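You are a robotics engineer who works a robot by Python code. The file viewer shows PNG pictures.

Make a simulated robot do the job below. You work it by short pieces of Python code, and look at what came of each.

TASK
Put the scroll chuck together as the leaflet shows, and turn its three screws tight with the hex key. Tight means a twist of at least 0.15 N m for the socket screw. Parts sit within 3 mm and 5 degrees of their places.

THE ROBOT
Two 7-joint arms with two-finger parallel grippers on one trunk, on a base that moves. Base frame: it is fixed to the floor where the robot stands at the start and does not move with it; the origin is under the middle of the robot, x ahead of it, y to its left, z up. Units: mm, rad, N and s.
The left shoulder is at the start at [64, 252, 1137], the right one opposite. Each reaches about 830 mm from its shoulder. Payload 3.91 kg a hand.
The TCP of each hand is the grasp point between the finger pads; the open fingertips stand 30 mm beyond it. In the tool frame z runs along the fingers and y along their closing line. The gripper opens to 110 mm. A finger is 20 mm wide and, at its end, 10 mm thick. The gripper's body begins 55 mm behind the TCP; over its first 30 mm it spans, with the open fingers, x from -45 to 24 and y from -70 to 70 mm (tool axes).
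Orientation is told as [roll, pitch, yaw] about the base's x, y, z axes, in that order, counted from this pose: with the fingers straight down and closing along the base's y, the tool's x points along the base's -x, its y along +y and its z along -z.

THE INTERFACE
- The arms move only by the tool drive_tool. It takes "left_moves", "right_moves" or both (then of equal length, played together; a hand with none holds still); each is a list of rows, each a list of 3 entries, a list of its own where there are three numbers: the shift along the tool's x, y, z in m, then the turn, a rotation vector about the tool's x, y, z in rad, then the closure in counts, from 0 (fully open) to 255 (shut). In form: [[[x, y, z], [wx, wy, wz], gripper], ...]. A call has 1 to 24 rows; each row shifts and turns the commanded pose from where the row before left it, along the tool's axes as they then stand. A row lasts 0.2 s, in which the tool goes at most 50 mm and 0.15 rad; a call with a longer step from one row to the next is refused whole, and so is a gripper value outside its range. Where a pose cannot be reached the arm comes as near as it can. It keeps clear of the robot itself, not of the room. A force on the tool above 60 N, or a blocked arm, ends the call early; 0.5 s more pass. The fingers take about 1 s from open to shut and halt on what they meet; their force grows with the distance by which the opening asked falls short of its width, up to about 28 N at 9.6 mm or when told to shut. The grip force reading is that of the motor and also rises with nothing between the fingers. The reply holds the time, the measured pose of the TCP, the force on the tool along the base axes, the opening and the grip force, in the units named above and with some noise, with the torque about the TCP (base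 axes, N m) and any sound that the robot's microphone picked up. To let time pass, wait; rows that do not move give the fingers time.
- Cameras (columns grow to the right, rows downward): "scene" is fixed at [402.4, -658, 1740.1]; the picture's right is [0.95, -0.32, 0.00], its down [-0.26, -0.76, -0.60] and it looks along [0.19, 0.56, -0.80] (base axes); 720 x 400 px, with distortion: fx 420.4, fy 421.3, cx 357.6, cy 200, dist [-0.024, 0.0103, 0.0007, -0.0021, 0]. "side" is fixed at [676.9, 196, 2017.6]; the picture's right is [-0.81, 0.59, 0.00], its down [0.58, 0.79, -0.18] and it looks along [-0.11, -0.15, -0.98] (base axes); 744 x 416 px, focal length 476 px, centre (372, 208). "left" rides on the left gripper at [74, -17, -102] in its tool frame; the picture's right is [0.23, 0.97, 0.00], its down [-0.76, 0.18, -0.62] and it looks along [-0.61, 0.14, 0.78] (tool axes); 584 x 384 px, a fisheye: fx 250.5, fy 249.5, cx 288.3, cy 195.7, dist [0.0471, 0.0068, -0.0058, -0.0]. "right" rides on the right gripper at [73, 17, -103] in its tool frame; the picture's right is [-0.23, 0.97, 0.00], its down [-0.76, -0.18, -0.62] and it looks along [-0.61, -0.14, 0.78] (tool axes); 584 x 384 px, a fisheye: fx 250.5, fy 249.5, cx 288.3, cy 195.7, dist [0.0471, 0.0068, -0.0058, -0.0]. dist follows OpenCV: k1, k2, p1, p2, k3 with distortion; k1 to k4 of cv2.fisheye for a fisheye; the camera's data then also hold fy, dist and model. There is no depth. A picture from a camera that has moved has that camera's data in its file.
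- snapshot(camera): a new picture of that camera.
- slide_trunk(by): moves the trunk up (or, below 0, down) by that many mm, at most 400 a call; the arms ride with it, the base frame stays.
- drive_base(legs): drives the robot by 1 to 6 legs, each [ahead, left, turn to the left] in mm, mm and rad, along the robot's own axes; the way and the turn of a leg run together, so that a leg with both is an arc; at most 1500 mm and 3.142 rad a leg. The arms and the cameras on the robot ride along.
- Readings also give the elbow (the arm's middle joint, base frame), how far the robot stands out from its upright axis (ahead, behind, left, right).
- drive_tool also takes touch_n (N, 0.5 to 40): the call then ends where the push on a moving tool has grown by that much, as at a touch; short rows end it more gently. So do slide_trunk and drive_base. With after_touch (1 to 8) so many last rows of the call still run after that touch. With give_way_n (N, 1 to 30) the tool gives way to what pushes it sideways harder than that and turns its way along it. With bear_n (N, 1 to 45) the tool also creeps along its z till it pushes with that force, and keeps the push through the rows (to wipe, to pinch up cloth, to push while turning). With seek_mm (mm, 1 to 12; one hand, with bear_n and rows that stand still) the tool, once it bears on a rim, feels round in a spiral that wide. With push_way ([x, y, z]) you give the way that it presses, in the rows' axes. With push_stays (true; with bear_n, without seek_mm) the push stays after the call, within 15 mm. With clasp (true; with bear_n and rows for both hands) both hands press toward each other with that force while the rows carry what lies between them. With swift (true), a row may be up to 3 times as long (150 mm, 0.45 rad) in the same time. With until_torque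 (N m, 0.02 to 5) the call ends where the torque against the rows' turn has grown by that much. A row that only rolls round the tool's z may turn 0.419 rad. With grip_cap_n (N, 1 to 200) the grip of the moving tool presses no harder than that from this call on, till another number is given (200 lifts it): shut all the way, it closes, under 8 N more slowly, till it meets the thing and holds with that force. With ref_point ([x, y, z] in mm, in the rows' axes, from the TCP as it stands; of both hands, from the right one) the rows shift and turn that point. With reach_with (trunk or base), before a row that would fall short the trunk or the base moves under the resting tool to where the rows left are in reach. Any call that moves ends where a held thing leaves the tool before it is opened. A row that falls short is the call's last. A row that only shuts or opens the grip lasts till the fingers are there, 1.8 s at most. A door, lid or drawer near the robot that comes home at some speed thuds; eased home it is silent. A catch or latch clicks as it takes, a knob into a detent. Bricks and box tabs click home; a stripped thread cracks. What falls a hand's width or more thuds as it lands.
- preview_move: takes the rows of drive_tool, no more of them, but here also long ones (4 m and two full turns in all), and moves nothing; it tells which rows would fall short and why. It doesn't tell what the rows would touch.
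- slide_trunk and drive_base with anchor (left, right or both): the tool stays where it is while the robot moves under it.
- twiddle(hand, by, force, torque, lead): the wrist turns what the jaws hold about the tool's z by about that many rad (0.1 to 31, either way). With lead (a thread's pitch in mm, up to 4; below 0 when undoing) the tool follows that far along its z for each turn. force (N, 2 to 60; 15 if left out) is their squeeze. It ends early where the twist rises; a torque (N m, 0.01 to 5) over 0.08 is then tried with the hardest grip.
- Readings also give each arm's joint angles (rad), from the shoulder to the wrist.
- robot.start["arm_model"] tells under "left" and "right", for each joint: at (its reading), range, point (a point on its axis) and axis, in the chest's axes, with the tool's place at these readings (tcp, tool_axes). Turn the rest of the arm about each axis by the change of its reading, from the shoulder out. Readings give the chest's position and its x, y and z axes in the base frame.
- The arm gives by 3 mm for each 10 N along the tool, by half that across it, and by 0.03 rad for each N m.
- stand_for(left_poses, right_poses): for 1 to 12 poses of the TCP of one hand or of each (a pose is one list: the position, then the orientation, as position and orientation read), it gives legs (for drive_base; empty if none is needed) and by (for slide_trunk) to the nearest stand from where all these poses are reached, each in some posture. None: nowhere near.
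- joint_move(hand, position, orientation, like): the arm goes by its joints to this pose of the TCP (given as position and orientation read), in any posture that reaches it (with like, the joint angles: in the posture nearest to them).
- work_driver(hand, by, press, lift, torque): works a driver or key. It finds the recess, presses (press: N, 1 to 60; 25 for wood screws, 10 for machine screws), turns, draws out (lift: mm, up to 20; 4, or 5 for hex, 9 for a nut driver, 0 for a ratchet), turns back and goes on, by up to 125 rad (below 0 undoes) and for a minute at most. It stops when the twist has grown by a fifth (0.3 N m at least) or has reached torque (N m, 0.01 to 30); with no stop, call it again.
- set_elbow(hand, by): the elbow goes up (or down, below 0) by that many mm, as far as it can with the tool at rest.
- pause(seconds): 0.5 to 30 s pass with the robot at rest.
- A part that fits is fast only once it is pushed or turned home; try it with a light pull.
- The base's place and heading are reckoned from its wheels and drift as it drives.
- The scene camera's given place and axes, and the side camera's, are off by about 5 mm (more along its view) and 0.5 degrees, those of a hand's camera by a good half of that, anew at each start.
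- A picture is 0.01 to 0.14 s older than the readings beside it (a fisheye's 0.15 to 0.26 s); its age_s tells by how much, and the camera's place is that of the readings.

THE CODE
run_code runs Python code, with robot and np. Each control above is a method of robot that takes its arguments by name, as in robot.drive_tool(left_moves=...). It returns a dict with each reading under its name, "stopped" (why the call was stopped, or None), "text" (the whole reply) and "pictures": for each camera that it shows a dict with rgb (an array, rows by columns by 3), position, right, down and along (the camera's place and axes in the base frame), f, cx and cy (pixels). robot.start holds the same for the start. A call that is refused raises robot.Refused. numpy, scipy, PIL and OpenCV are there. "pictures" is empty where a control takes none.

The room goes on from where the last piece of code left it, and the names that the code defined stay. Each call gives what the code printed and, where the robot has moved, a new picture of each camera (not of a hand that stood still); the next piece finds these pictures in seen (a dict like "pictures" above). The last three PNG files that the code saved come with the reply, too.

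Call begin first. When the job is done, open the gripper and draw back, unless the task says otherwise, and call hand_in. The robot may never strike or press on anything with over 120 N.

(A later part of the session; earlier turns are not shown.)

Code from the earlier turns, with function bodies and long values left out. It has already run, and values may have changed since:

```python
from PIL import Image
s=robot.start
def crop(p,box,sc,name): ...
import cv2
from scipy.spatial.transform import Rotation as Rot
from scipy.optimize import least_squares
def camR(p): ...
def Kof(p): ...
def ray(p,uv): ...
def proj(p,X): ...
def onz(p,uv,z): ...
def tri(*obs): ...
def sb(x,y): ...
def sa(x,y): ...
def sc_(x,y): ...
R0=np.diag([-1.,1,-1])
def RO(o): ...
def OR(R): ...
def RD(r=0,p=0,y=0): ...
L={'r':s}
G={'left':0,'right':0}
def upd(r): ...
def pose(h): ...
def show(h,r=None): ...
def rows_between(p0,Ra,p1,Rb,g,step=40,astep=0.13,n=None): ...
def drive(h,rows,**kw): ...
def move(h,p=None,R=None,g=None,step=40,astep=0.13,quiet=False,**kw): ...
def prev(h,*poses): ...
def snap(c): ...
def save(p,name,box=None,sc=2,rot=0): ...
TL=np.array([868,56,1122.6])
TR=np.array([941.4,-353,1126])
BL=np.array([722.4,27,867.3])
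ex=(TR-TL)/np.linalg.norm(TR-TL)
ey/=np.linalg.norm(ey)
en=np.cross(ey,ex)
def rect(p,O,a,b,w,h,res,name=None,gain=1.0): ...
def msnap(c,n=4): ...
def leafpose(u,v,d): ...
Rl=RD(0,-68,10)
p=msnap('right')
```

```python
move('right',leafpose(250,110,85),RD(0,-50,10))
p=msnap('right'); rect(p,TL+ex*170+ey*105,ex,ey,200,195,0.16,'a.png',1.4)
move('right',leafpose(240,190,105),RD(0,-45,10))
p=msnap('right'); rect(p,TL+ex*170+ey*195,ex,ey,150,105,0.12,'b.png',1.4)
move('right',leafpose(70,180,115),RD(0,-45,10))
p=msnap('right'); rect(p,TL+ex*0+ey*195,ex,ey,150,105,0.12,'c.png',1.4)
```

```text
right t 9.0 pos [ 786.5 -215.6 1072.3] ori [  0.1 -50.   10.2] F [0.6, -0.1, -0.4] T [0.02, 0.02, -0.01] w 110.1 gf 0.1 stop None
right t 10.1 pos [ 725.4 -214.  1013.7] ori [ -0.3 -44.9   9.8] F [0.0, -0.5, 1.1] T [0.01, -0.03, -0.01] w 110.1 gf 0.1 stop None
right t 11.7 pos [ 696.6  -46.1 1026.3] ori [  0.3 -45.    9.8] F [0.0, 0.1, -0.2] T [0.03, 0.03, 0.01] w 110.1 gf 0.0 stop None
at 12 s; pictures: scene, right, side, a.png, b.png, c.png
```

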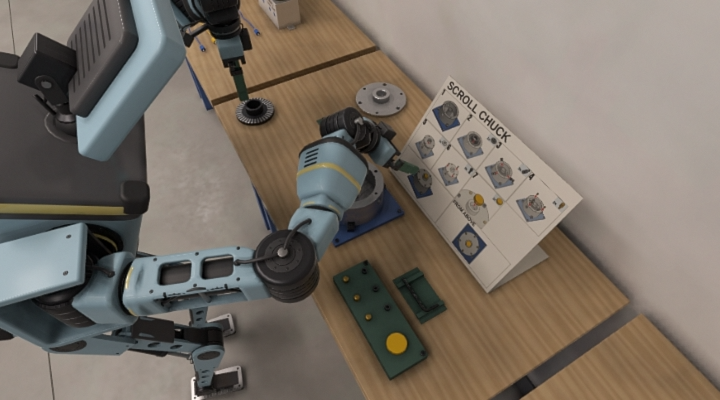

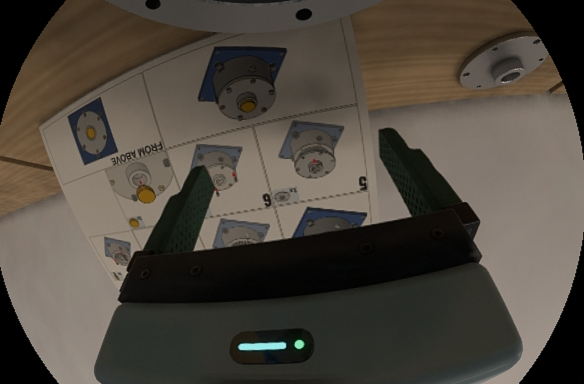

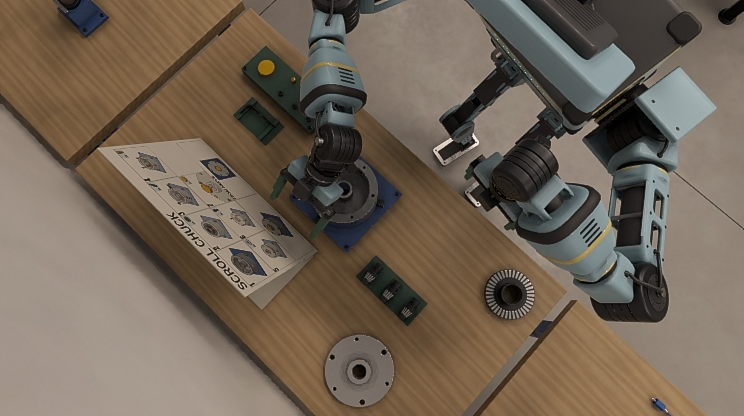

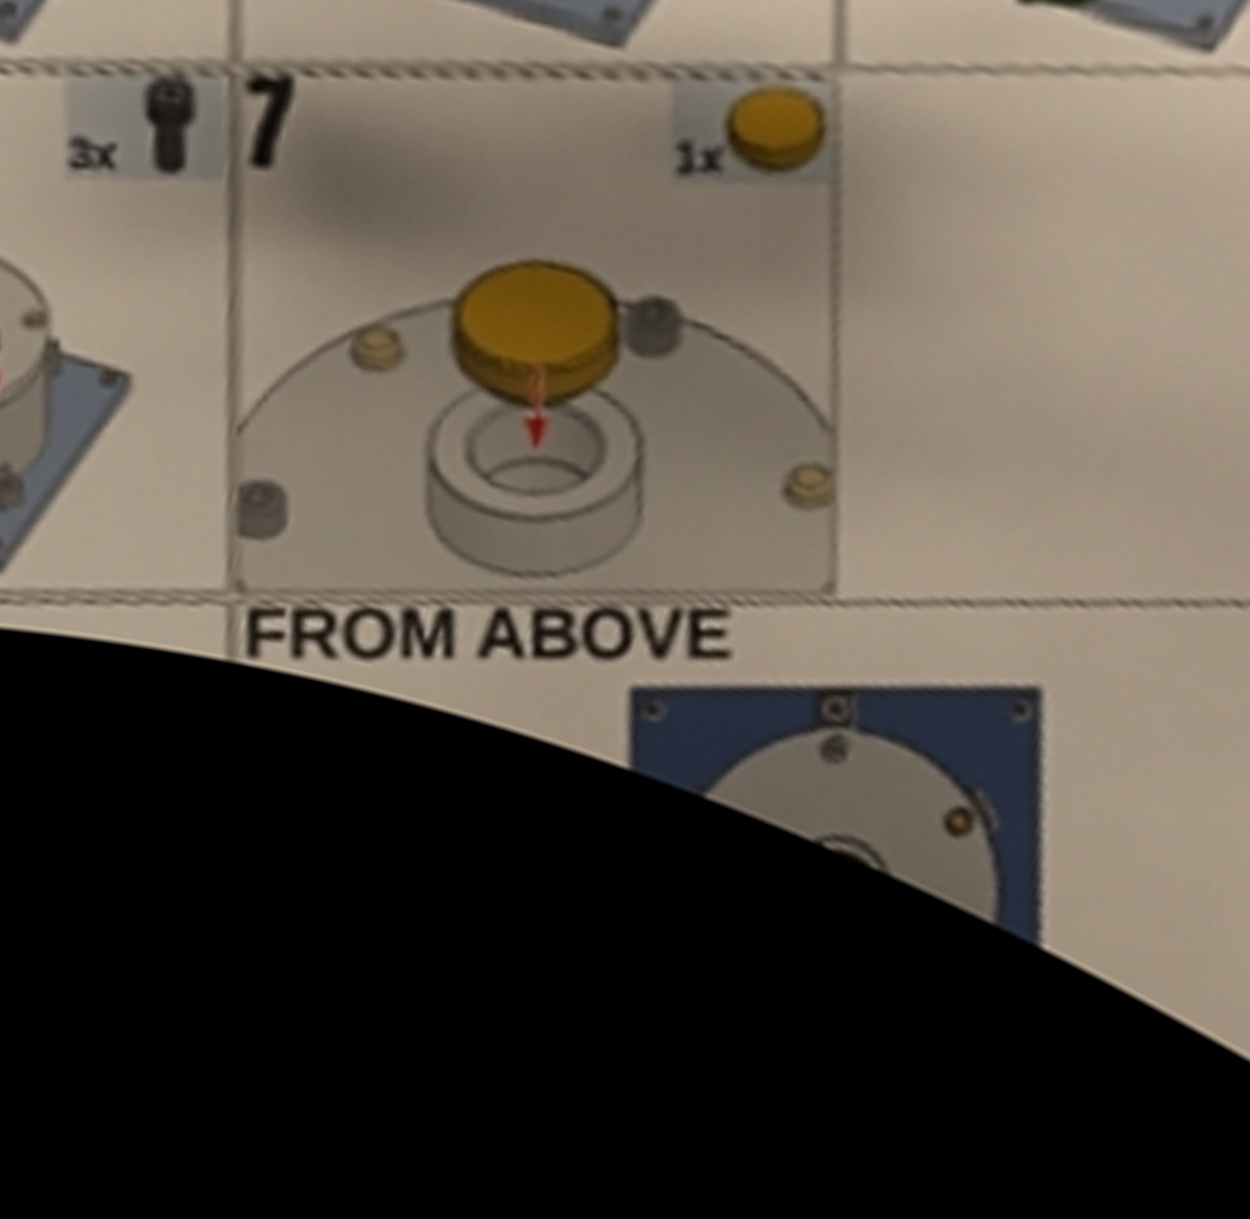

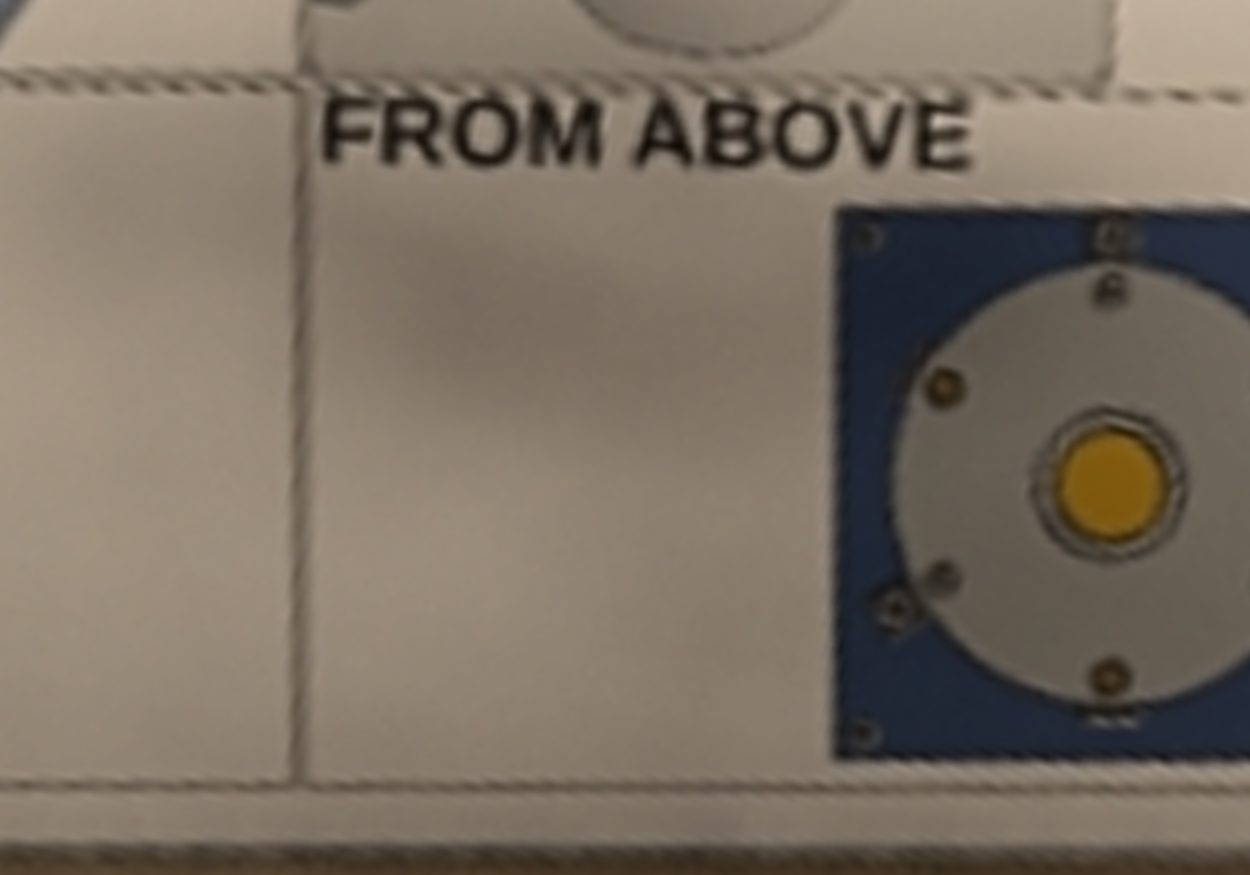

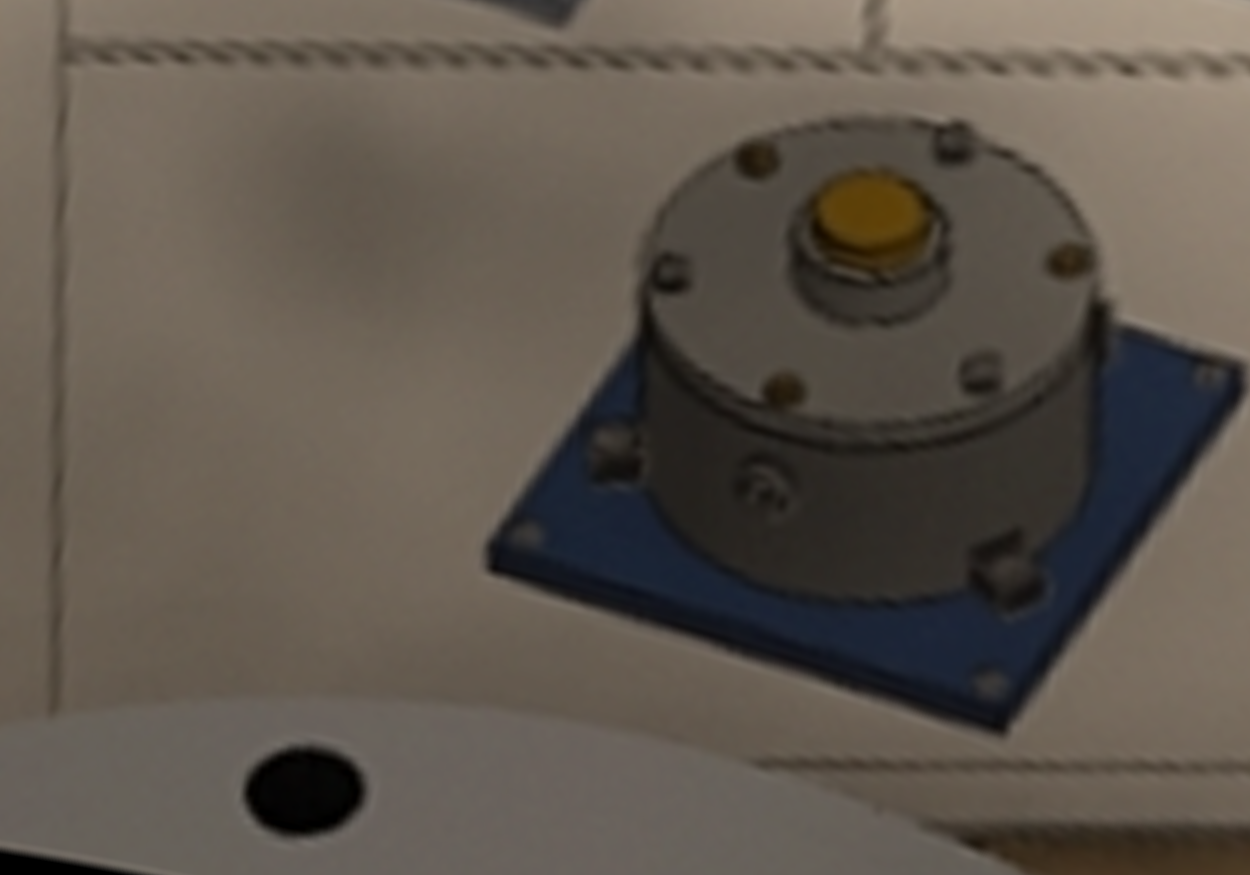

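```python
def mread(h,n=1):
    return pose(h)
def shot(h,n=3):
    ps=[];rs=[]
    for i in range(n):
        r=robot.snapshot(camera=h); ps.append(r['pictures'][h]); rs.append(r)
    p=dict(ps[-1]); p['rgb']=np.mean([q['rgb'] for q in ps],0).round().astype(np.uint8)
    for k in ['position','right','down','along']: p[k]=np.mean([q[k] for q in ps],0)
    p['_rs']=rs
    return p
move('right',[600,-60,1080],RD(0,0,10))
p=shot('right',5)
for r in p['_rs']:
    q=r['pictures']['right']; print({k:v for k,v in r.items() if k!='pictures'}, q['position'],q['along'],q['age_s'])
```

```text
right t 13.5 pos [ 599.5  -59.1 1084. ] ori [-0.2  0.  10.3] F [-0.1, 0.0, 1.2] T [0.0, -0.03, -0.02] w 110.1 gf 0.0 stop None
{'stopped': None, 'text': 'taken', 'taken': ''} [ 526.3  -54.6 1185.9] [ 0.621 -0.034 -0.783] 0.18
{'stopped': None, 'text': 'taken', 'taken': ''} [ 526.3  -54.6 1185.9] [ 0.621 -0.034 -0.783] 0.18
{'stopped': None, 'text': 'taken', 'taken': ''} [ 526.3  -54.6 1185.9] [ 0.621 -0.034 -0.783] 0.18
{'stopped': None, 'text': 'taken', 'taken': ''} [ 526.3  -54.6 1185.9] [ 0.621 -0.034 -0.783] 0.18
{'stopped': None, 'text': 'taken', 'taken': ''} [ 526.3  -54.6 1185.9] [ 0.621 -0.034 -0.783] 0.18
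at 13 s; pictures: scene, right, side
```

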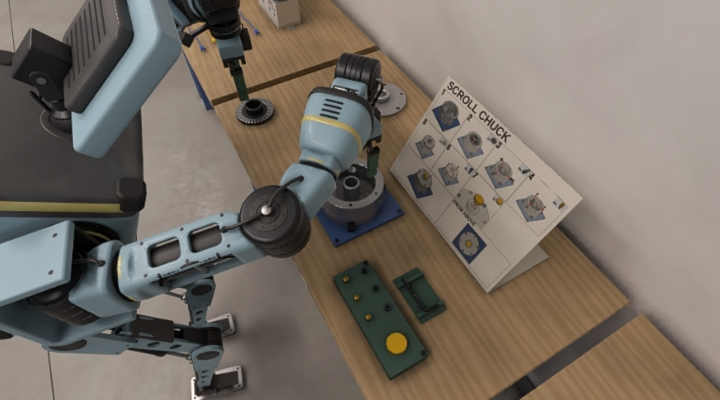

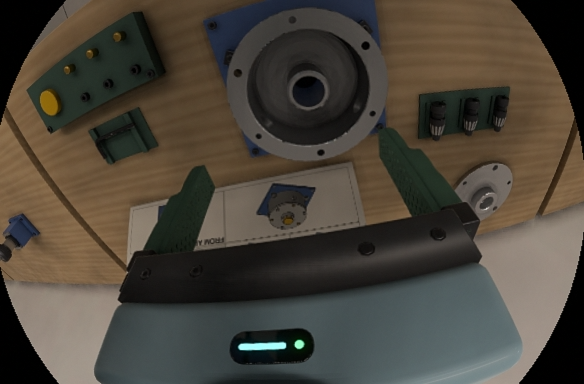

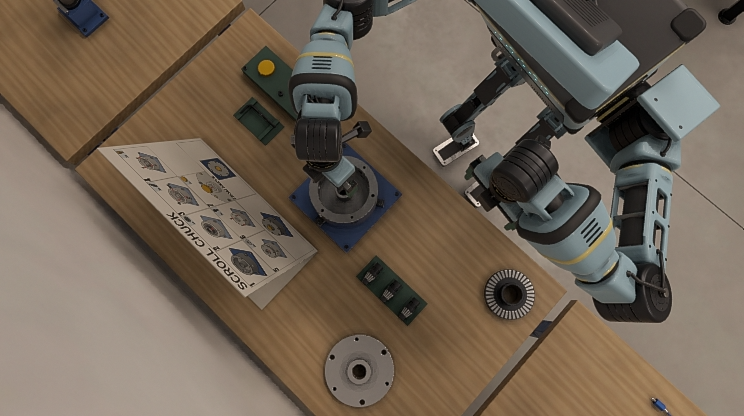

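```python
for i in range(4):
    r=upd(robot.pause(seconds=0.5)); show('right'); q=snap('right'); pp,RR=pose('right'); print('   ',RR.T@(q['position']-pp), (camR(q)@RR).ravel(), r['chest position'], r['robot x, y, heading'])
print(r['text'])
```

```text
right t 14.0 pos [ 599.7  -59.2 1084.2] ori [-0.1  0.  10.2] F [0.1, -0.1, 0.0] T [-0.03, 0.0, 0.04] w 110.1 gf 0.0 stop None
    [  71.408   17.418 -101.835] [-0.226  0.974  0.002 -0.762 -0.176 -0.623 -0.606 -0.143  0.782] [44.7, 0.1, 1147.9] [-1.1, 2.1, 0.003]
right t 14.5 pos [ 599.7  -59.1 1084.2] ori [-0.1 -0.1 10.2] F [-1.0, -0.3, 0.1] T [0.01, -0.05, 0.02] w 110.1 gf 0.0 stop None
    [  71.32    17.337 -101.978] [-0.226  0.974  0.003 -0.763 -0.176 -0.622 -0.605 -0.143  0.783] [44.6, 0.1, 1147.9] [-1.1, 2.1, 0.003]
right t 15.0 pos [ 599.7  -59.2 1084.2] ori [-0.1 -0.1 10.2] F [0.9, -0.2, -0.4] T [-0.01, 0.01, 0.03] w 110.1 gf 0.0 stop None
    [  71.303   17.436 -101.978] [-0.226  0.974  0.003 -0.763 -0.176 -0.622 -0.605 -0.143  0.783] [44.6, 0.1, 1147.9] [-1.1, 2.1, 0.003]
right t 15.5 pos [ 599.7  -59.2 1084.2] ori [-0.1 -0.1 10.2] F [0.9, 0.8, -0.3] T [0.0, 0.01, 0.0] w 110.1 gf 0.0 stop None
    [  71.222   17.32  -101.977] [-0.226  0.974  0.003 -0.763 -0.176 -0.622 -0.605 -0.143  0.783] [44.6, 0.1, 1147.9] [-1.1, 2.1, 0.003]
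time_s: 15.5
left_position: [391.3, 183.2, 1158.6]
left_orientation: [0.001, 0.0, 0.002]
left_wrist_force: [-0.4, -0.2, 0.9]
left_mean force: [-0.08, -0.08, -0.27]
left_torque: [0.03, -0.01, 0.02]
left_gripper_width: 110.2
left_grip_force: 0.0
left_joint angles: [2.239, 0.714, -1.133, 2.007, -1.154, 2.005, -1.719]
left_elbow: [322.0, 447.9, 1206.7]
right_position: [599.7, -59.2, 1084.2]
right_orientation: [-0.002, -0.002, 0.178]
right_wrist_force: [0.9, 0.8, -0.3]
right_mean force: [-0.18, -0.07, -0.13]
right_torque: [0.0, 0.01, 0.0]
right_gripper_width: 110.1
right_grip_force: 0.0
right_joint angles: [2.18, 0.15, -1.377, 1.035, 1.587, -1.831, 0.721]
right_elbow: [390.5, -275.4, 1191.7]
trunk travel left (down, up): [-400.0, 114.0]
robot x, y, heading: [-1.1, 2.1, 0.003]
stands out: [652.0, 290.0, 523.0, 348.0]
chest position: [44.6, 0.1, 1147.9]
chest axes: [[0.8952, 0.0, -0.4456], [0.0, 1.0, 0.0], [0.4456, 0.0, 0.8952]]
at 16 s; pictures: scene, side
```

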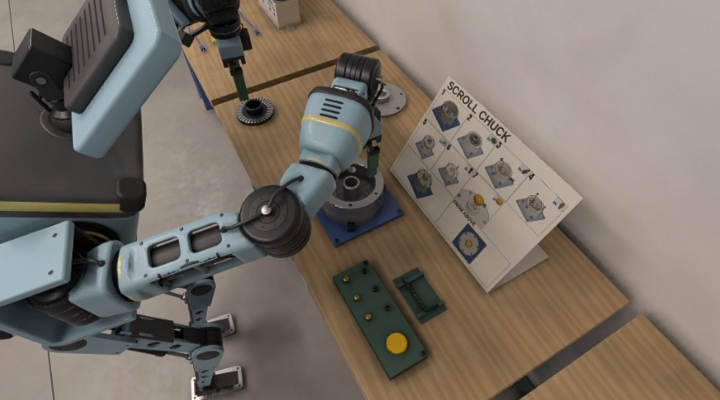

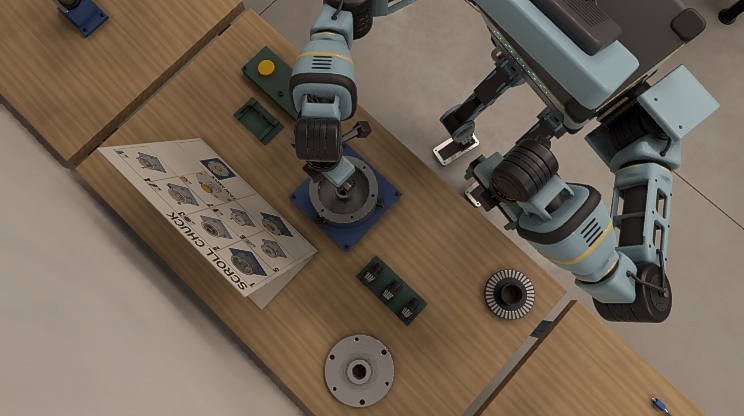

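```python
def look(h,n=2,wait=0.5):
    r=upd(robot.pause(seconds=wait))
    p=shot(h,n); del p['_rs']; p['tp'],p['tR']=pose(h); p['h']=h; p['j']=r[h+'_joint angles']
    return p
C=np.array([590,-41,948.])
CAL={'right':[],'left':[]}
def calpose(yaw,pitch,dist,off=(0,0)):
    R=RD(0,pitch,yaw)
    d=R@np.array([-0.30,-0.07,0.95]); d/=np.linalg.norm(d)
    cam=C+np.array([off[0],off[1],0])-d*dist
    return cam-R@np.array([73,17,-103]),R
ps=[calpose(10,0,200),calpose(10,-20,200),calpose(45,-10,190),calpose(85,0,190),calpose(120,0,210),calpose(60,0,250),calpose(-25,-10,190),calpose(-60,0,200),calpose(10,0,180,(10,0))]
for a,b in ps: print(a)
prev('right',*ps[:6])
```

```text
[ 603.243  -41.693 1035.247]
[ 573.089  -47.01  1034.405]
[ 594.149  -42.059 1027.32 ]
[ 595.057  -25.456 1025.735]
[ 587.016  -31.27  1044.76 ]
[ 588.498  -42.555 1082.809]
[ 590.424  -45.261 1027.32 ]
[ 593.879  -53.682 1035.247]
[ 619.403  -42.03  1016.223]
every row is in reach
at 16 s; pictures: scene, side
```

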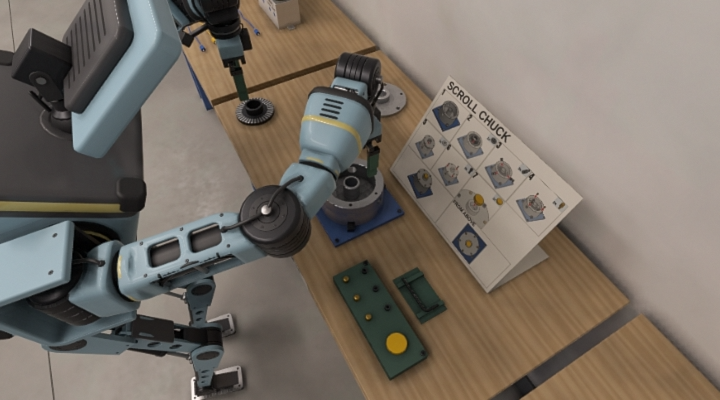

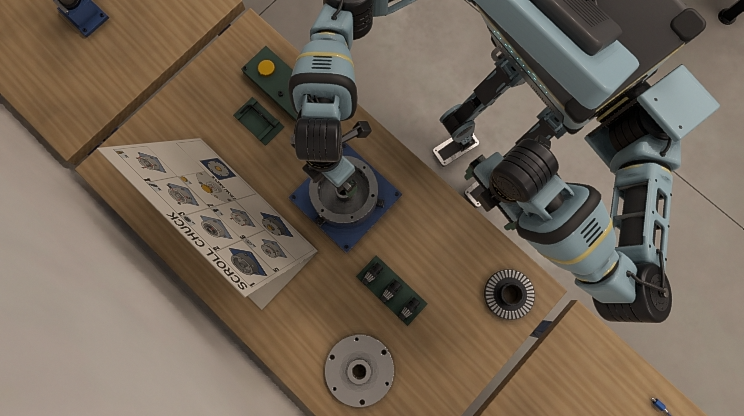

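```python
for a,b in ps[:6]+[calpose(20,0,220)]+ps[6:]:
    r=move('right',a,b)
    if r['stopped']: break
    q=look('right'); CAL['right'].append(q)
    print('   ',q['tR'].T@(q['position']-q['tp']), (camR(q)@q['tR']).ravel(), q['j'])
def sheet(ims,name,cols=3):
    h,w=ims[0].shape[:2]; rows=(len(ims)+cols-1)//cols
    S=np.zeros((rows*h,cols*w,3),np.uint8)
    for i,im in enumerate(ims): S[i//cols*h:i//cols*h+im.shape[0],i%cols*w:i%cols*w+im.shape[1]]=im
    Image.fromarray(S).save(name)
def top(p,c,z,size,res,name=None,gain=1.0):
    # picture: up=+x, left=+y
    return rect(p,np.array([c[0]+size/2,c[1]+size/2,z]),np.array([0,-1.,0]),np.array([-1.,0,0]),size,size,res,name,gain)
sheet([top(q,C,948,180,0.45,gain=1.3) for q in CAL['right']],'a.png',4)
```

```text
right t 16.4 pos [ 604.8  -41.5 1033.8] ori [-0.2  0.  10.2] F [0.1, -0.5, 0.7] T [0.01, 0.01, 0.02] w 110.1 gf 0.1 stop None
    [  74.663   16.82  -102.583] [-0.226  0.974  0.002 -0.764 -0.176 -0.621 -0.604 -0.142  0.784] [2.098, 0.122, -1.398, 1.033, 1.534, -1.761, 0.735]
right t 17.9 pos [ 570.4  -49.4 1034.7] ori [  0.1 -20.1   9.6] F [0.3, 0.2, -0.2] T [0.01, -0.02, -0.04] w 110.1 gf 0.0 stop None
    [  72.933   18.108 -101.975] [-0.227  0.974 -0.002 -0.761 -0.179 -0.624 -0.608 -0.14   0.782] [2.135, 0.353, -1.445, 1.599, 1.354, -1.559, 1.066]
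right t 19.8 pos [ 595.5  -42.7 1026.6] ori [  0.5 -10.1  44.9] F [-0.3, -0.3, 0.9] T [0.01, 0.01, -0.02] w 110.1 gf 0.0 stop None
    [  73.231   17.798 -101.796] [-0.228  0.974 -0.002 -0.761 -0.18  -0.624 -0.608 -0.141  0.782] [2.098, 0.265, -1.396, 1.295, 1.529, -1.59, 0.25]
right t 21.8 pos [ 595.2  -26.3 1024.1] ori [ 0.3  0.  85.3] F [1.1, -0.1, 0.2] T [-0.01, 0.01, 0.01] w 110.1 gf 0.1 stop None
    [  71.987   17.374 -102.014] [-0.228  0.974  0.001 -0.761 -0.177 -0.624 -0.608 -0.143  0.781] [2.122, 0.101, -1.433, 1.054, 1.571, -1.738, -0.527]
right t 23.6 pos [ 586.9  -31.  1046.6] ori [ -0.1   0.2 120. ] F [0.2, -0.3, -0.7] T [-0.01, -0.02, -0.03] w 110.1 gf 0.1 stop None
    [  72.412   16.483 -102.072] [-0.226  0.974  0.001 -0.763 -0.176 -0.622 -0.606 -0.141  0.783] [2.133, 0.129, -1.41, 1.107, 1.576, -1.768, -1.107]
right t 26.3 pos [ 589.2  -40.8 1083.7] ori [-0.1  0.1 60.1] F [-0.6, -0.9, 0.3] T [-0.01, 0.03, 0.01] w 110.1 gf 0.0 stop None
    [  73.689   17.439 -100.803] [-0.225  0.974 -0.    -0.762 -0.176 -0.624 -0.608 -0.14   0.782] [2.155, 0.126, -1.36, 1.063, 1.571, -1.834, -0.101]
right t 28.4 pos [ 596.3  -39.2 1053. ] ori [ 0.  -0.5 19.9] F [0.0, -0.3, 1.1] T [0.0, -0.03, -0.01] w 110.1 gf 0.0 stop None
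    [  72.626   17.801 -101.449] [-0.229  0.973  0.001 -0.762 -0.178 -0.623 -0.606 -0.144  0.783] [2.159, 0.129, -1.398, 1.065, 1.578, -1.784, 0.595]
right t 30.6 pos [ 589.   -48.5 1028.6] ori [ -0.3  -9.9 -25.2] F [-0.5, 0.2, -0.1] T [-0.05, -0.02, 0.05] w 110.1 gf 0.0 stop None
    [  72.382   20.198 -100.573] [-0.227  0.974  0.    -0.762 -0.178 -0.623 -0.607 -0.142  0.782] [2.117, 0.197, -1.421, 1.283, 1.417, -1.744, 1.497]
right t 32.6 pos [ 596.3  -52.5 1033.9] ori [ -0.3   0.2 -60.3] F [-0.2, 0.3, -0.5] T [0.01, -0.05, -0.02] w 110.1 gf 0.1 stop None
    [  74.801   17.909 -102.623] [-0.226  0.974 -0.    -0.763 -0.177 -0.622 -0.606 -0.14   0.783] [2.077, 0.162, -1.337, 1.11, 1.501, -1.805, 1.995]
right t 35.5 pos [ 618.7  -42.6 1016.8] ori [ 0.3 -0.3 10.2] F [-0.6, 0.0, 0.5] T [0.01, -0.02, -0.01] w 110.1 gf 0.1 stop None
    [  72.751   18.608 -101.547] [-0.227  0.974  0.001 -0.763 -0.177 -0.622 -0.605 -0.142  0.783] [2.058, 0.087, -1.358, 0.951, 1.464, -1.752, 0.679]
at 36 s; pictures: scene, right, side, a.png
```

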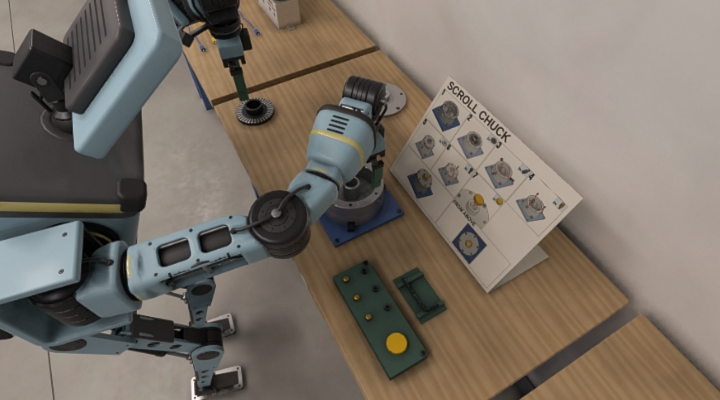

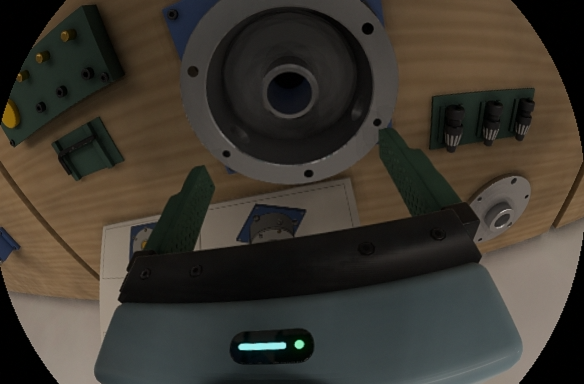

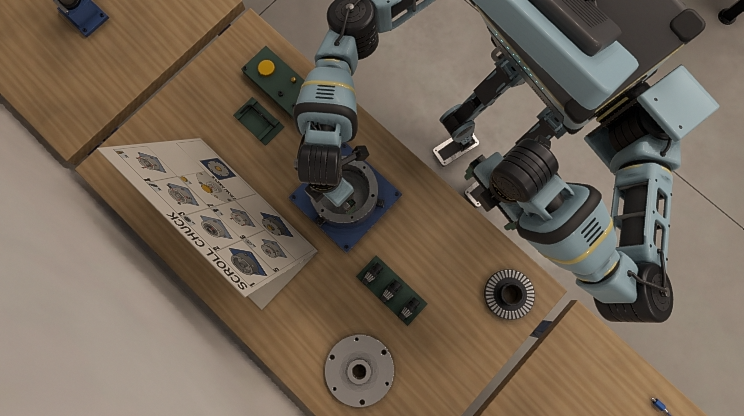

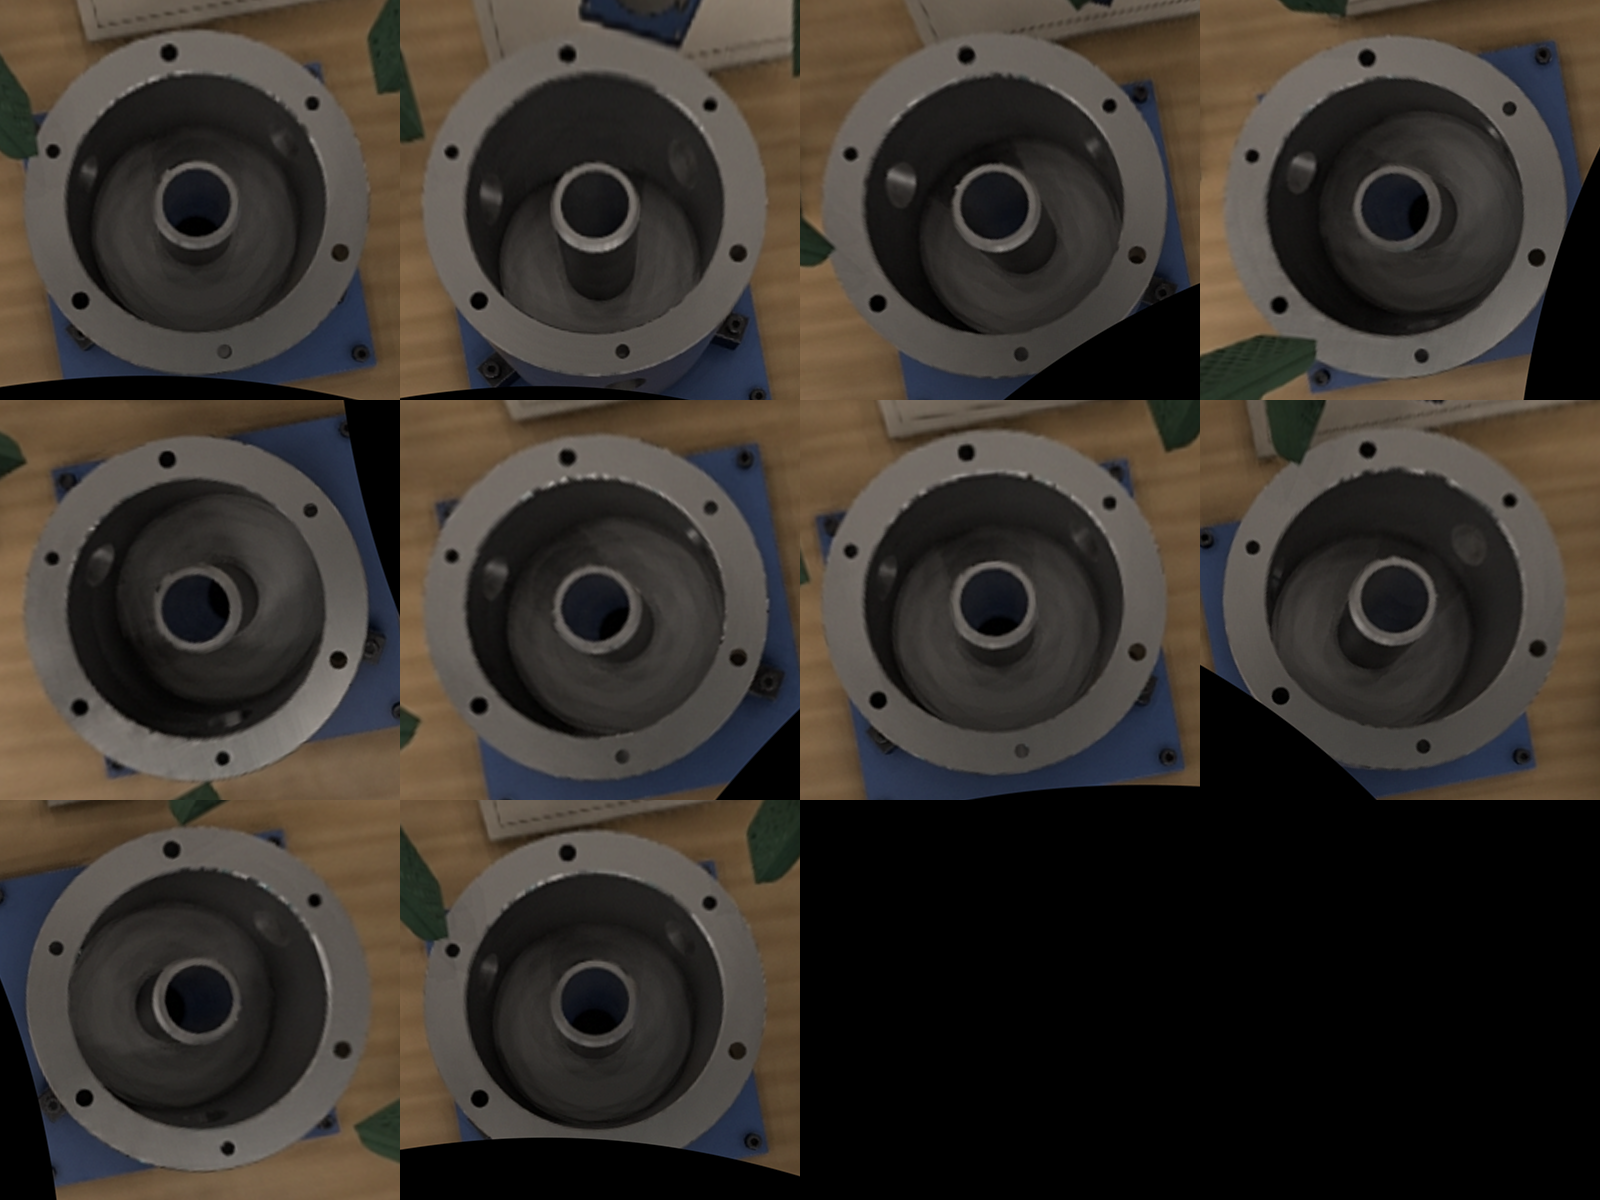

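```python
from scipy import ndimage as ndi
def blob(p,c,z,rad,search=5,res=0.15,dark=True,ring=2.0):
    size=2*(rad+search+ring+1)
    im=top(p,c,z,size,res).astype(float).mean(2)
    n=int((rad+ring)/res)+1; yy,xx=np.mgrid[-n:n+1,-n:n+1]*res; rr=np.hypot(xx,yy)
    k1=(rr<rad).astype(float); k2=((rr>=rad)&(rr<rad+ring)).astype(float)
    k=k2/k2.sum()-k1/k1.sum()
    if not dark: k=-k
    sc=cv2.filter2D(im,-1,k,borderType=cv2.BORDER_REPLICATE)
    H=sc.shape[0]; Y,X=np.mgrid[0:H,0:sc.shape[1]]*res
    sc2=np.where(np.hypot(X-size/2,Y-size/2)<=search,sc,-1e9)
    i,j=np.unravel_index(sc2.argmax(),sc.shape)
    def sub(a,b,c): 
        d=a-2*b+c
        return 0 if d==0 else np.clip(0.5*(a-c)/d,-1,1)
    di=sub(sc[i-1,j],sc[i,j],sc[i+1,j]); dj=sub(sc[i,j-1],sc[i,j],sc[i,j+1])
    X=np.array([c[0]+size/2-(i+di)*res,c[1]+size/2-(j+dj)*res,z])
    return X,proj(p,X),sc[i,j],im.min()
def holes(cx,cy,z,r,a0): 
    a=np.radians(a0+60*np.arange(6)); return np.c_[cx+r*np.cos(a),cy+r*np.sin(a),np.full(6,z)]
H0=holes(588.5,-39,948,68,10.3)
def getobs(pics,H0,rads):
    obs=[]
    for n,q in enumerate(pics):
        for k in range(6):
            X,uv,scr,mn=blob(q,H0[k],H0[k][2],rads[k%2])
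            if scr>12 and 6<uv[1] and uv[1]<215: obs.append((n,k,uv))
    return obs
obsR=getobs(CAL['right'],H0,(3.9,3.1)); print(len(obsR))
MOUNT={'right':(np.array([73,17.5,-102.]),np.array([[-0.227,0.974,0],[-0.762,-0.177,-0.623],[-0.606,-0.142,0.783]])),
       'left':(np.array([73,-17.5,-102.]),np.array([[0.227,0.974,0],[-0.762,0.177,-0.623],[-0.606,0.142,0.783]]))}
for h in MOUNT:
    U,_,Vt=np.linalg.svd(MOUNT[h][1]); MOUNT[h]=(MOUNT[h][0],U@Vt)
def camfix(q,x,mode):
    o=dict(q); t,M=MOUNT[q['h']]
    if mode=='cam':
        U,_,Vt=np.linalg.svd(camR(q)); Rc=U@Vt; Rt=Rc.T@M; pt=q['position']-Rt@t
    else: Rt=q['tR']; pt=q['tp']
    o['position']=pt+Rt@(t+x[:3]); Rc=(Rt@Rot.from_rotvec(x[3:6]).as_matrix()@M.T).T
    o['right'],o['down'],o['along']=Rc; o['cp']=pt;o['cR']=Rt
    return o
def fitcal(pics,obs,mode,x0=None):
    def f(x):
        Hh=holes(*x[6:11]); cs=[camfix(q,x,mode) for q in pics]
        return np.r_[np.concatenate([proj(cs[n],Hh[k])-uv for n,k,uv in obs]),x[:3]/10,x[3:6]/0.02]
    r=least_squares(f,np.r_[np.zeros(6),588.5,-39,948,68,10.3],loss='soft_l1',f_scale=0.7,x_scale=[1,1,1,.01,.01,.01,1,1,1,1,1])
    e=r.fun[:-6].reshape(-1,2)
    print(mode,r.x[:3],np.degrees(r.x[3:6]),r.x[6:],'rms',np.sqrt((e**2).mean()))
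    print('  per view',[tuple(np.round(np.mean([e[i] for i,o in enumerate(obs) if o[0]==n],0),1)) for n in range(len(pics))])
    return r.x
xc=fitcal(CAL['right'],obsR,'cam'); xt=fitcal(CAL['right'],obsR,'tcp')
```

```text
59
cam [ 4.554 -0.94  -2.375] [ 0.065 -0.386 -0.014] [588.223 -40.043 945.982  70.009  10.491] rms 0.5431660514593513
  per view [(np.float64(1.2), np.float64(0.3)), (np.float64(0.0), np.float64(0.1)), (np.float64(-0.2), np.float64(0.2)), (np.float64(0.1), np.float64(-0.1)), (np.float64(0.1), np.float64(-0.9)), (np.float64(-0.1), np.float64(0.6)), (np.float64(0.0), np.float64(-0.3)), (np.float64(-1.4), np.float64(-0.3)), (np.float64(-0.2), np.float64(-0.0)), (np.float64(0.3), np.float64(0.2))]
tcp [ 4.711  0.703 -1.69 ] [ 0.208 -0.141  1.009] [588.023 -41.019 943.478  70.588   9.487] rms 0.6073535154196967
  per view [(np.float64(-1.2), np.float64(-1.2)), (np.float64(0.2), np.float64(0.1)), (np.float64(-0.2), np.float64(-0.4)), (np.float64(0.2), np.float64(1.3)), (np.float64(0.2), np.float64(-0.3)), (np.float64(0.2), np.float64(-0.1)), (np.float64(-0.5), np.float64(0.3)), (np.float64(1.0), np.float64(0.2)), (np.float64(-0.1), np.float64(-0.2)), (np.float64(0.2), np.float64(0.5))]
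at 36 s; pictures: none, as the robot has not moved
```

```python
def rel(h,d=(0,0,0),w=(0,0,0),g=None,n=None,step=40,**kw):
    # shift d (mm, base axes), turn w (rad, base axes) of the commanded pose
    p0,Ra=pose(h)
    if g is not None: G[h]=g
    rows=rows_between(p0,Ra,p0+np.array(d,float),Rot.from_rotvec(w).as_matrix()@Ra,G[h],step=step,n=n)
    for i in range(0,len(rows),24):
        r=drive(h,rows[i:i+24],**kw)
        if r['stopped']: break
    return r
move('right',[595,-42,1035],RD(0,-8,10))
seq=[(0,0,0),(1,0,0),(1,0,0),(1,0,0),(-1,0,0),(-1,0,0),(0,1,0),(0,1,0),(0,-1,0),(0,0,1),(0,0,-1),(0,35,0),(0,-70,0),(0,35,0),(-35,0,0),(35,0,40),(0,0,-40)]
T=[];cum=np.zeros(3)
for d in seq:
    rel('right',d); cum=cum+d; q=look('right'); q['cum']=cum.copy(); T.append(q)
H1=holes(*xc[6:11])
def vispos(q,x,H1,mode='cam'):
    c=camfix(q,x,mode); ob=getobs([c],H1,(4,3.15))
    def f(v):
        cc=dict(c); cc['position']=c['position']+v
        return np.concatenate([proj(cc,H1[k])-uv for n,k,uv in ob])
    r=least_squares(f,np.zeros(3)); return c['cp']+r.x,np.sqrt((r.fun**2).mean()),c['cp']
for q in T:
    v,e,cp=vispos(q,xc,H1); print(q['cum'],'tcp',np.round(q['tp']-q['cum'],2),'cam',np.round(cp-q['cum'],2),'vis',np.round(v-q['cum'],2),round(e,2),np.round(np.degrees(OR(q['tR'])),2),np.round(np.degrees(OR(camfix(q,xc,'cam')['cR'])),2))
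```

```text
right t 36.8 pos [ 594.6  -41.6 1035. ] ori [-0.3 -8.3  9.7] F [-0.3, -0.3, 0.1] T [0.01, -0.01, 0.0] w 110.1 gf 0.0 stop None
[0. 0. 0.] tcp [ 594.8  -41.7 1034.8] cam [ 593.47  -42.01 1033.64] vis [ 594.47  -39.91 1033.59] 0.12 [-0.29 -8.14  9.74] [-0.21 -8.01  9.72]
[1. 0. 0.] tcp [ 594.2  -40.7 1034.5] cam [ 593.91  -40.2  1033.47] vis [ 594.34  -40.17 1033.67] 0.13 [-0.29 -8.14  9.74] [-0.2  -8.04  9.78]
[2. 0. 0.] tcp [ 595.2  -40.9 1035.3] cam [ 594.4   -40.98 1034.77] vis [ 594.35  -40.4  1034.74] 0.1 [-0.29 -8.14  9.74] [-0.21 -7.97  9.82]
[3. 0. 0.] tcp [ 596.4  -41.  1034.8] cam [ 594.71  -41.13 1034.87] vis [ 594.72  -40.48 1034.68] 0.09 [-0.34 -8.02  9.8 ] [-0.16 -8.04  9.77]
[2. 0. 0.] tcp [ 594.9  -41.4 1034.9] cam [ 593.88  -41.56 1036.14] vis [ 594.51  -41.06 1034.61] 0.11 [-0.34 -8.02  9.8 ] [-0.19 -7.95  9.82]
[1. 0. 0.] tcp [ 594.5  -42.1 1034.9] cam [ 593.67  -40.53 1034.73] vis [ 594.47  -40.52 1034.56] 0.14 [-0.34 -8.02  9.8 ] [-0.35 -7.98  9.87]
[1. 1. 0.] tcp [ 596.   -40.3 1035.2] cam [ 595.14  -42.19 1034.5 ] vis [ 594.74  -40.64 1034.56] 0.19 [-0.34 -8.02  9.8 ] [-0.33 -8.03  9.93]
[1. 2. 0.] tcp [ 595.8  -42.8 1035.8] cam [ 596.1   -40.99 1034.86] vis [ 595.1   -40.88 1034.61] 0.13 [-0.34 -8.02  9.8 ] [-0.22 -8.03  9.81]
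[1. 1. 0.] tcp [ 595.1  -41.1 1036.5] cam [ 595.96  -42.01 1034.12] vis [ 595.49  -41.5  1034.57] 0.08 [-0.34 -8.02  9.8 ] [-0.26 -8.06  9.76]
[1. 1. 1.] tcp [ 596.   -42.  1035.3] cam [ 595.53  -43.25 1034.69] vis [ 594.59  -41.16 1034.63] 0.13 [-0.34 -8.02  9.8 ] [-0.26 -8.04  9.88]
[1. 1. 0.] tcp [ 594.1  -42.2 1033.7] cam [ 595.13  -41.44 1034.9 ] vis [ 594.64  -41.23 1034.6 ] 0.09 [-0.34 -8.02  9.8 ] [-0.22 -7.98  9.78]
[ 1. 36.  0.] tcp [ 597.3  -40.4 1034.3] cam [ 597.3   -41.51 1033.66] vis [ 596.88  -40.43 1033.35] 0.07 [-0.34 -8.02  9.8 ] [-0.29 -8.08  9.81]
[  1. -34.   0.] tcp [ 595.5  -42.4 1034. ] cam [ 594.92  -43.02 1032.58] vis [ 594.75  -41.4  1032.99] 0.1 [-0.34 -8.02  9.8 ] [-0.26 -8.03  9.77]
[1. 1. 0.] tcp [ 593.5  -41.5 1035.9] cam [ 595.32  -42.84 1035.68] vis [ 594.26  -40.77 1035.35] 0.15 [-0.17 -7.96  9.74] [-0.31 -8.02  9.88]
[-34.   1.   0.] tcp [ 593.5  -42.6 1035.6] cam [ 592.71  -43.12 1034.48] vis [ 593.49  -41.61 1035.86] 0.07 [-0.17 -7.96  9.74] [-0.31 -7.96  9.77]
[ 1.  1. 40.] tcp [ 594.6  -43.2 1034.8] cam [ 593.88  -42.49 1033.25] vis [ 594.21  -41.4  1033.88] 0.13 [-0.17 -7.96  9.74] [-0.34 -8.    9.69]
[1. 1. 0.] tcp [ 596.8  -43.9 1034.6] cam [ 596.34  -44.34 1034.1 ] vis [ 596.24  -43.11 1033.48] 0.07 [-0.17 -7.96  9.74] [-0.25 -8.05  9.8 ]
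at 56 s; pictures: scene, right, side
```

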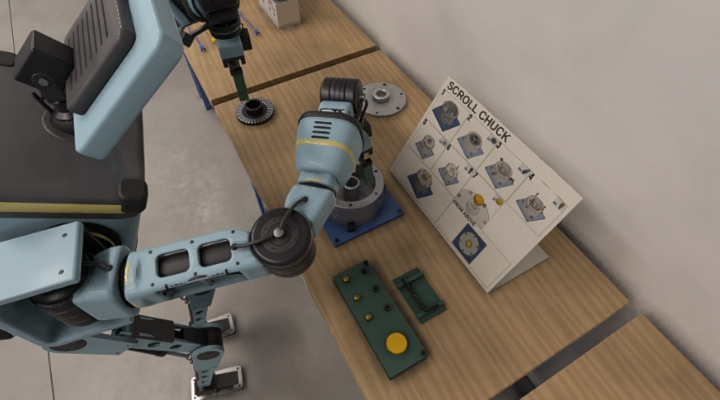

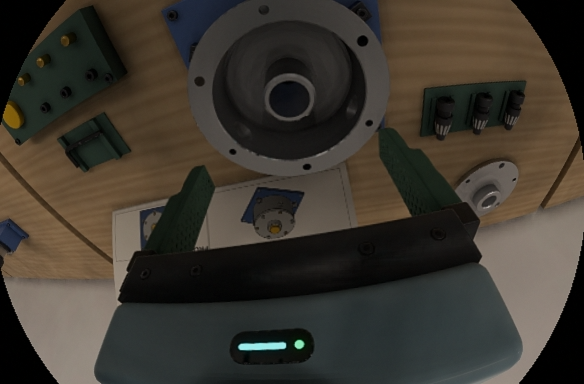

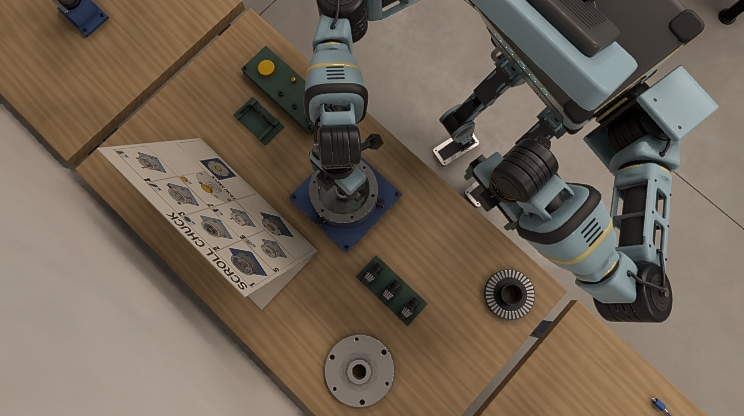

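```python
def toolpose(q):
    t,M=MOUNT[q['h']]
    U,_,Vt=np.linalg.svd(camR(q)); Rt=(U@Vt).T@M
    Rm=Rot.from_matrix([Rt,q['tR']]).mean().as_matrix()
    return (q['position']-Rm@t+q['tp'])/2,Rm
def camfix(q,x,mode=None):
    o=dict(q); t,M=MOUNT[q['h']]
    if 'mp' not in q: q['mp'],q['mR']=toolpose(q); o=dict(q)
    pt,Rt=q['mp'],q['mR']
    o['position']=pt+Rt@(t+x[:3]); Rc=(Rt@Rot.from_rotvec(x[3:6]).as_matrix()@M.T).T
    o['right'],o['down'],o['along']=Rc; o['cp']=pt;o['cR']=Rt
    return o
allR=CAL['right']+T
print('mean mount',np.mean([q['tR'].T@(q['position']-q['tp']) for q in allR],0), np.mean([camR(q)@q['tR'] for q in allR],0))
U,_,Vt=np.linalg.svd(np.mean([camR(q)@q['tR'] for q in allR],0))
MOUNT['right']=(np.mean([q['tR'].T@(q['position']-q['tp']) for q in allR],0),U@Vt)
def fitcal2(pics,obs,x0,fixbody=False):
    N=len(pics)
    def f(x):
        Hh=holes(*x[6:11]); out=[]
        cs=[]
        for n,q in enumerate(pics):
            c=camfix(q,x); v=x[11+6*n:17+6*n]
            c['position']=c['position']+v[:3]; Rr=Rot.from_rotvec(v[3:]/1000).as_matrix()
            for k in ['right','down','along']: c[k]=Rr@c[k]
            cs.append(c); out.append(np.r_[v[:3]/0.45,v[3:]/0.8])
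        e=np.concatenate([proj(cs[n],Hh[k])-uv for n,k,uv in obs])
        pri=(x[6:11]-x0[6:11])/np.array([.3,.3,.3,.05,.1]) if fixbody else np.zeros(0)
        return np.r_[e/0.15,np.concatenate(out),x[:3]/3,x[3:6]/0.006,pri]
    r=least_squares(f,np.r_[x0,np.zeros(6*N)],x_scale=np.r_[1,1,1,.01,.01,.01,1,1,1,1,1,np.ones(6*N)])
    cov=np.linalg.inv(r.jac.T@r.jac); sd=np.sqrt(np.diag(cov))
    print(r.x[:3],np.degrees(r.x[3:6]),r.x[6:11],'rms px',np.sqrt((r.fun[:2*len(obs)]**2).mean())*.15)
    print('sd',sd[:3],np.degrees(sd[3:6]),sd[6:11]); print('view sd',r.x[11:].reshape(-1,6).std(0))
    return r.x[:11]
obsR=getobs([camfix(q,xc) for q in allR],H1,(4,3.15))
xr=fitcal2(allR,obsR,xc)
rel('right',g=255,n=1); robot.pause(seconds=1)
q=look('right'); qclosedR=q; show('right')
save(q,'a.png',(220,110,360,260),7)
```

```text
mean mount [  73.332   17.475 -101.571] [[-0.227  0.974 -0.   ]
 [-0.762 -0.177 -0.622]
 [-0.606 -0.141  0.783]]
[ 5.27  -0.546 -2.047] [ 0.146 -0.424  0.033] [588.076 -40.818 944.935  70.3    10.46 ] rms px 0.0791578251108206
sd [0.409 0.4   1.407] [0.041 0.031 0.209] [0.201 0.193 1.194 0.341 0.211]
view sd [0.346 0.392 0.35  0.243 0.249 0.469]
right t 59.0 pos [ 597.8  -42.9 1034.7] ori [-0.2 -8.   9.7] F [-0.4, 0.2, 0.5] T [0.01, -0.01, -0.03] w 0.1 gf 20.9 stop None
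at 59 s; pictures: scene, right, side, a.png
```

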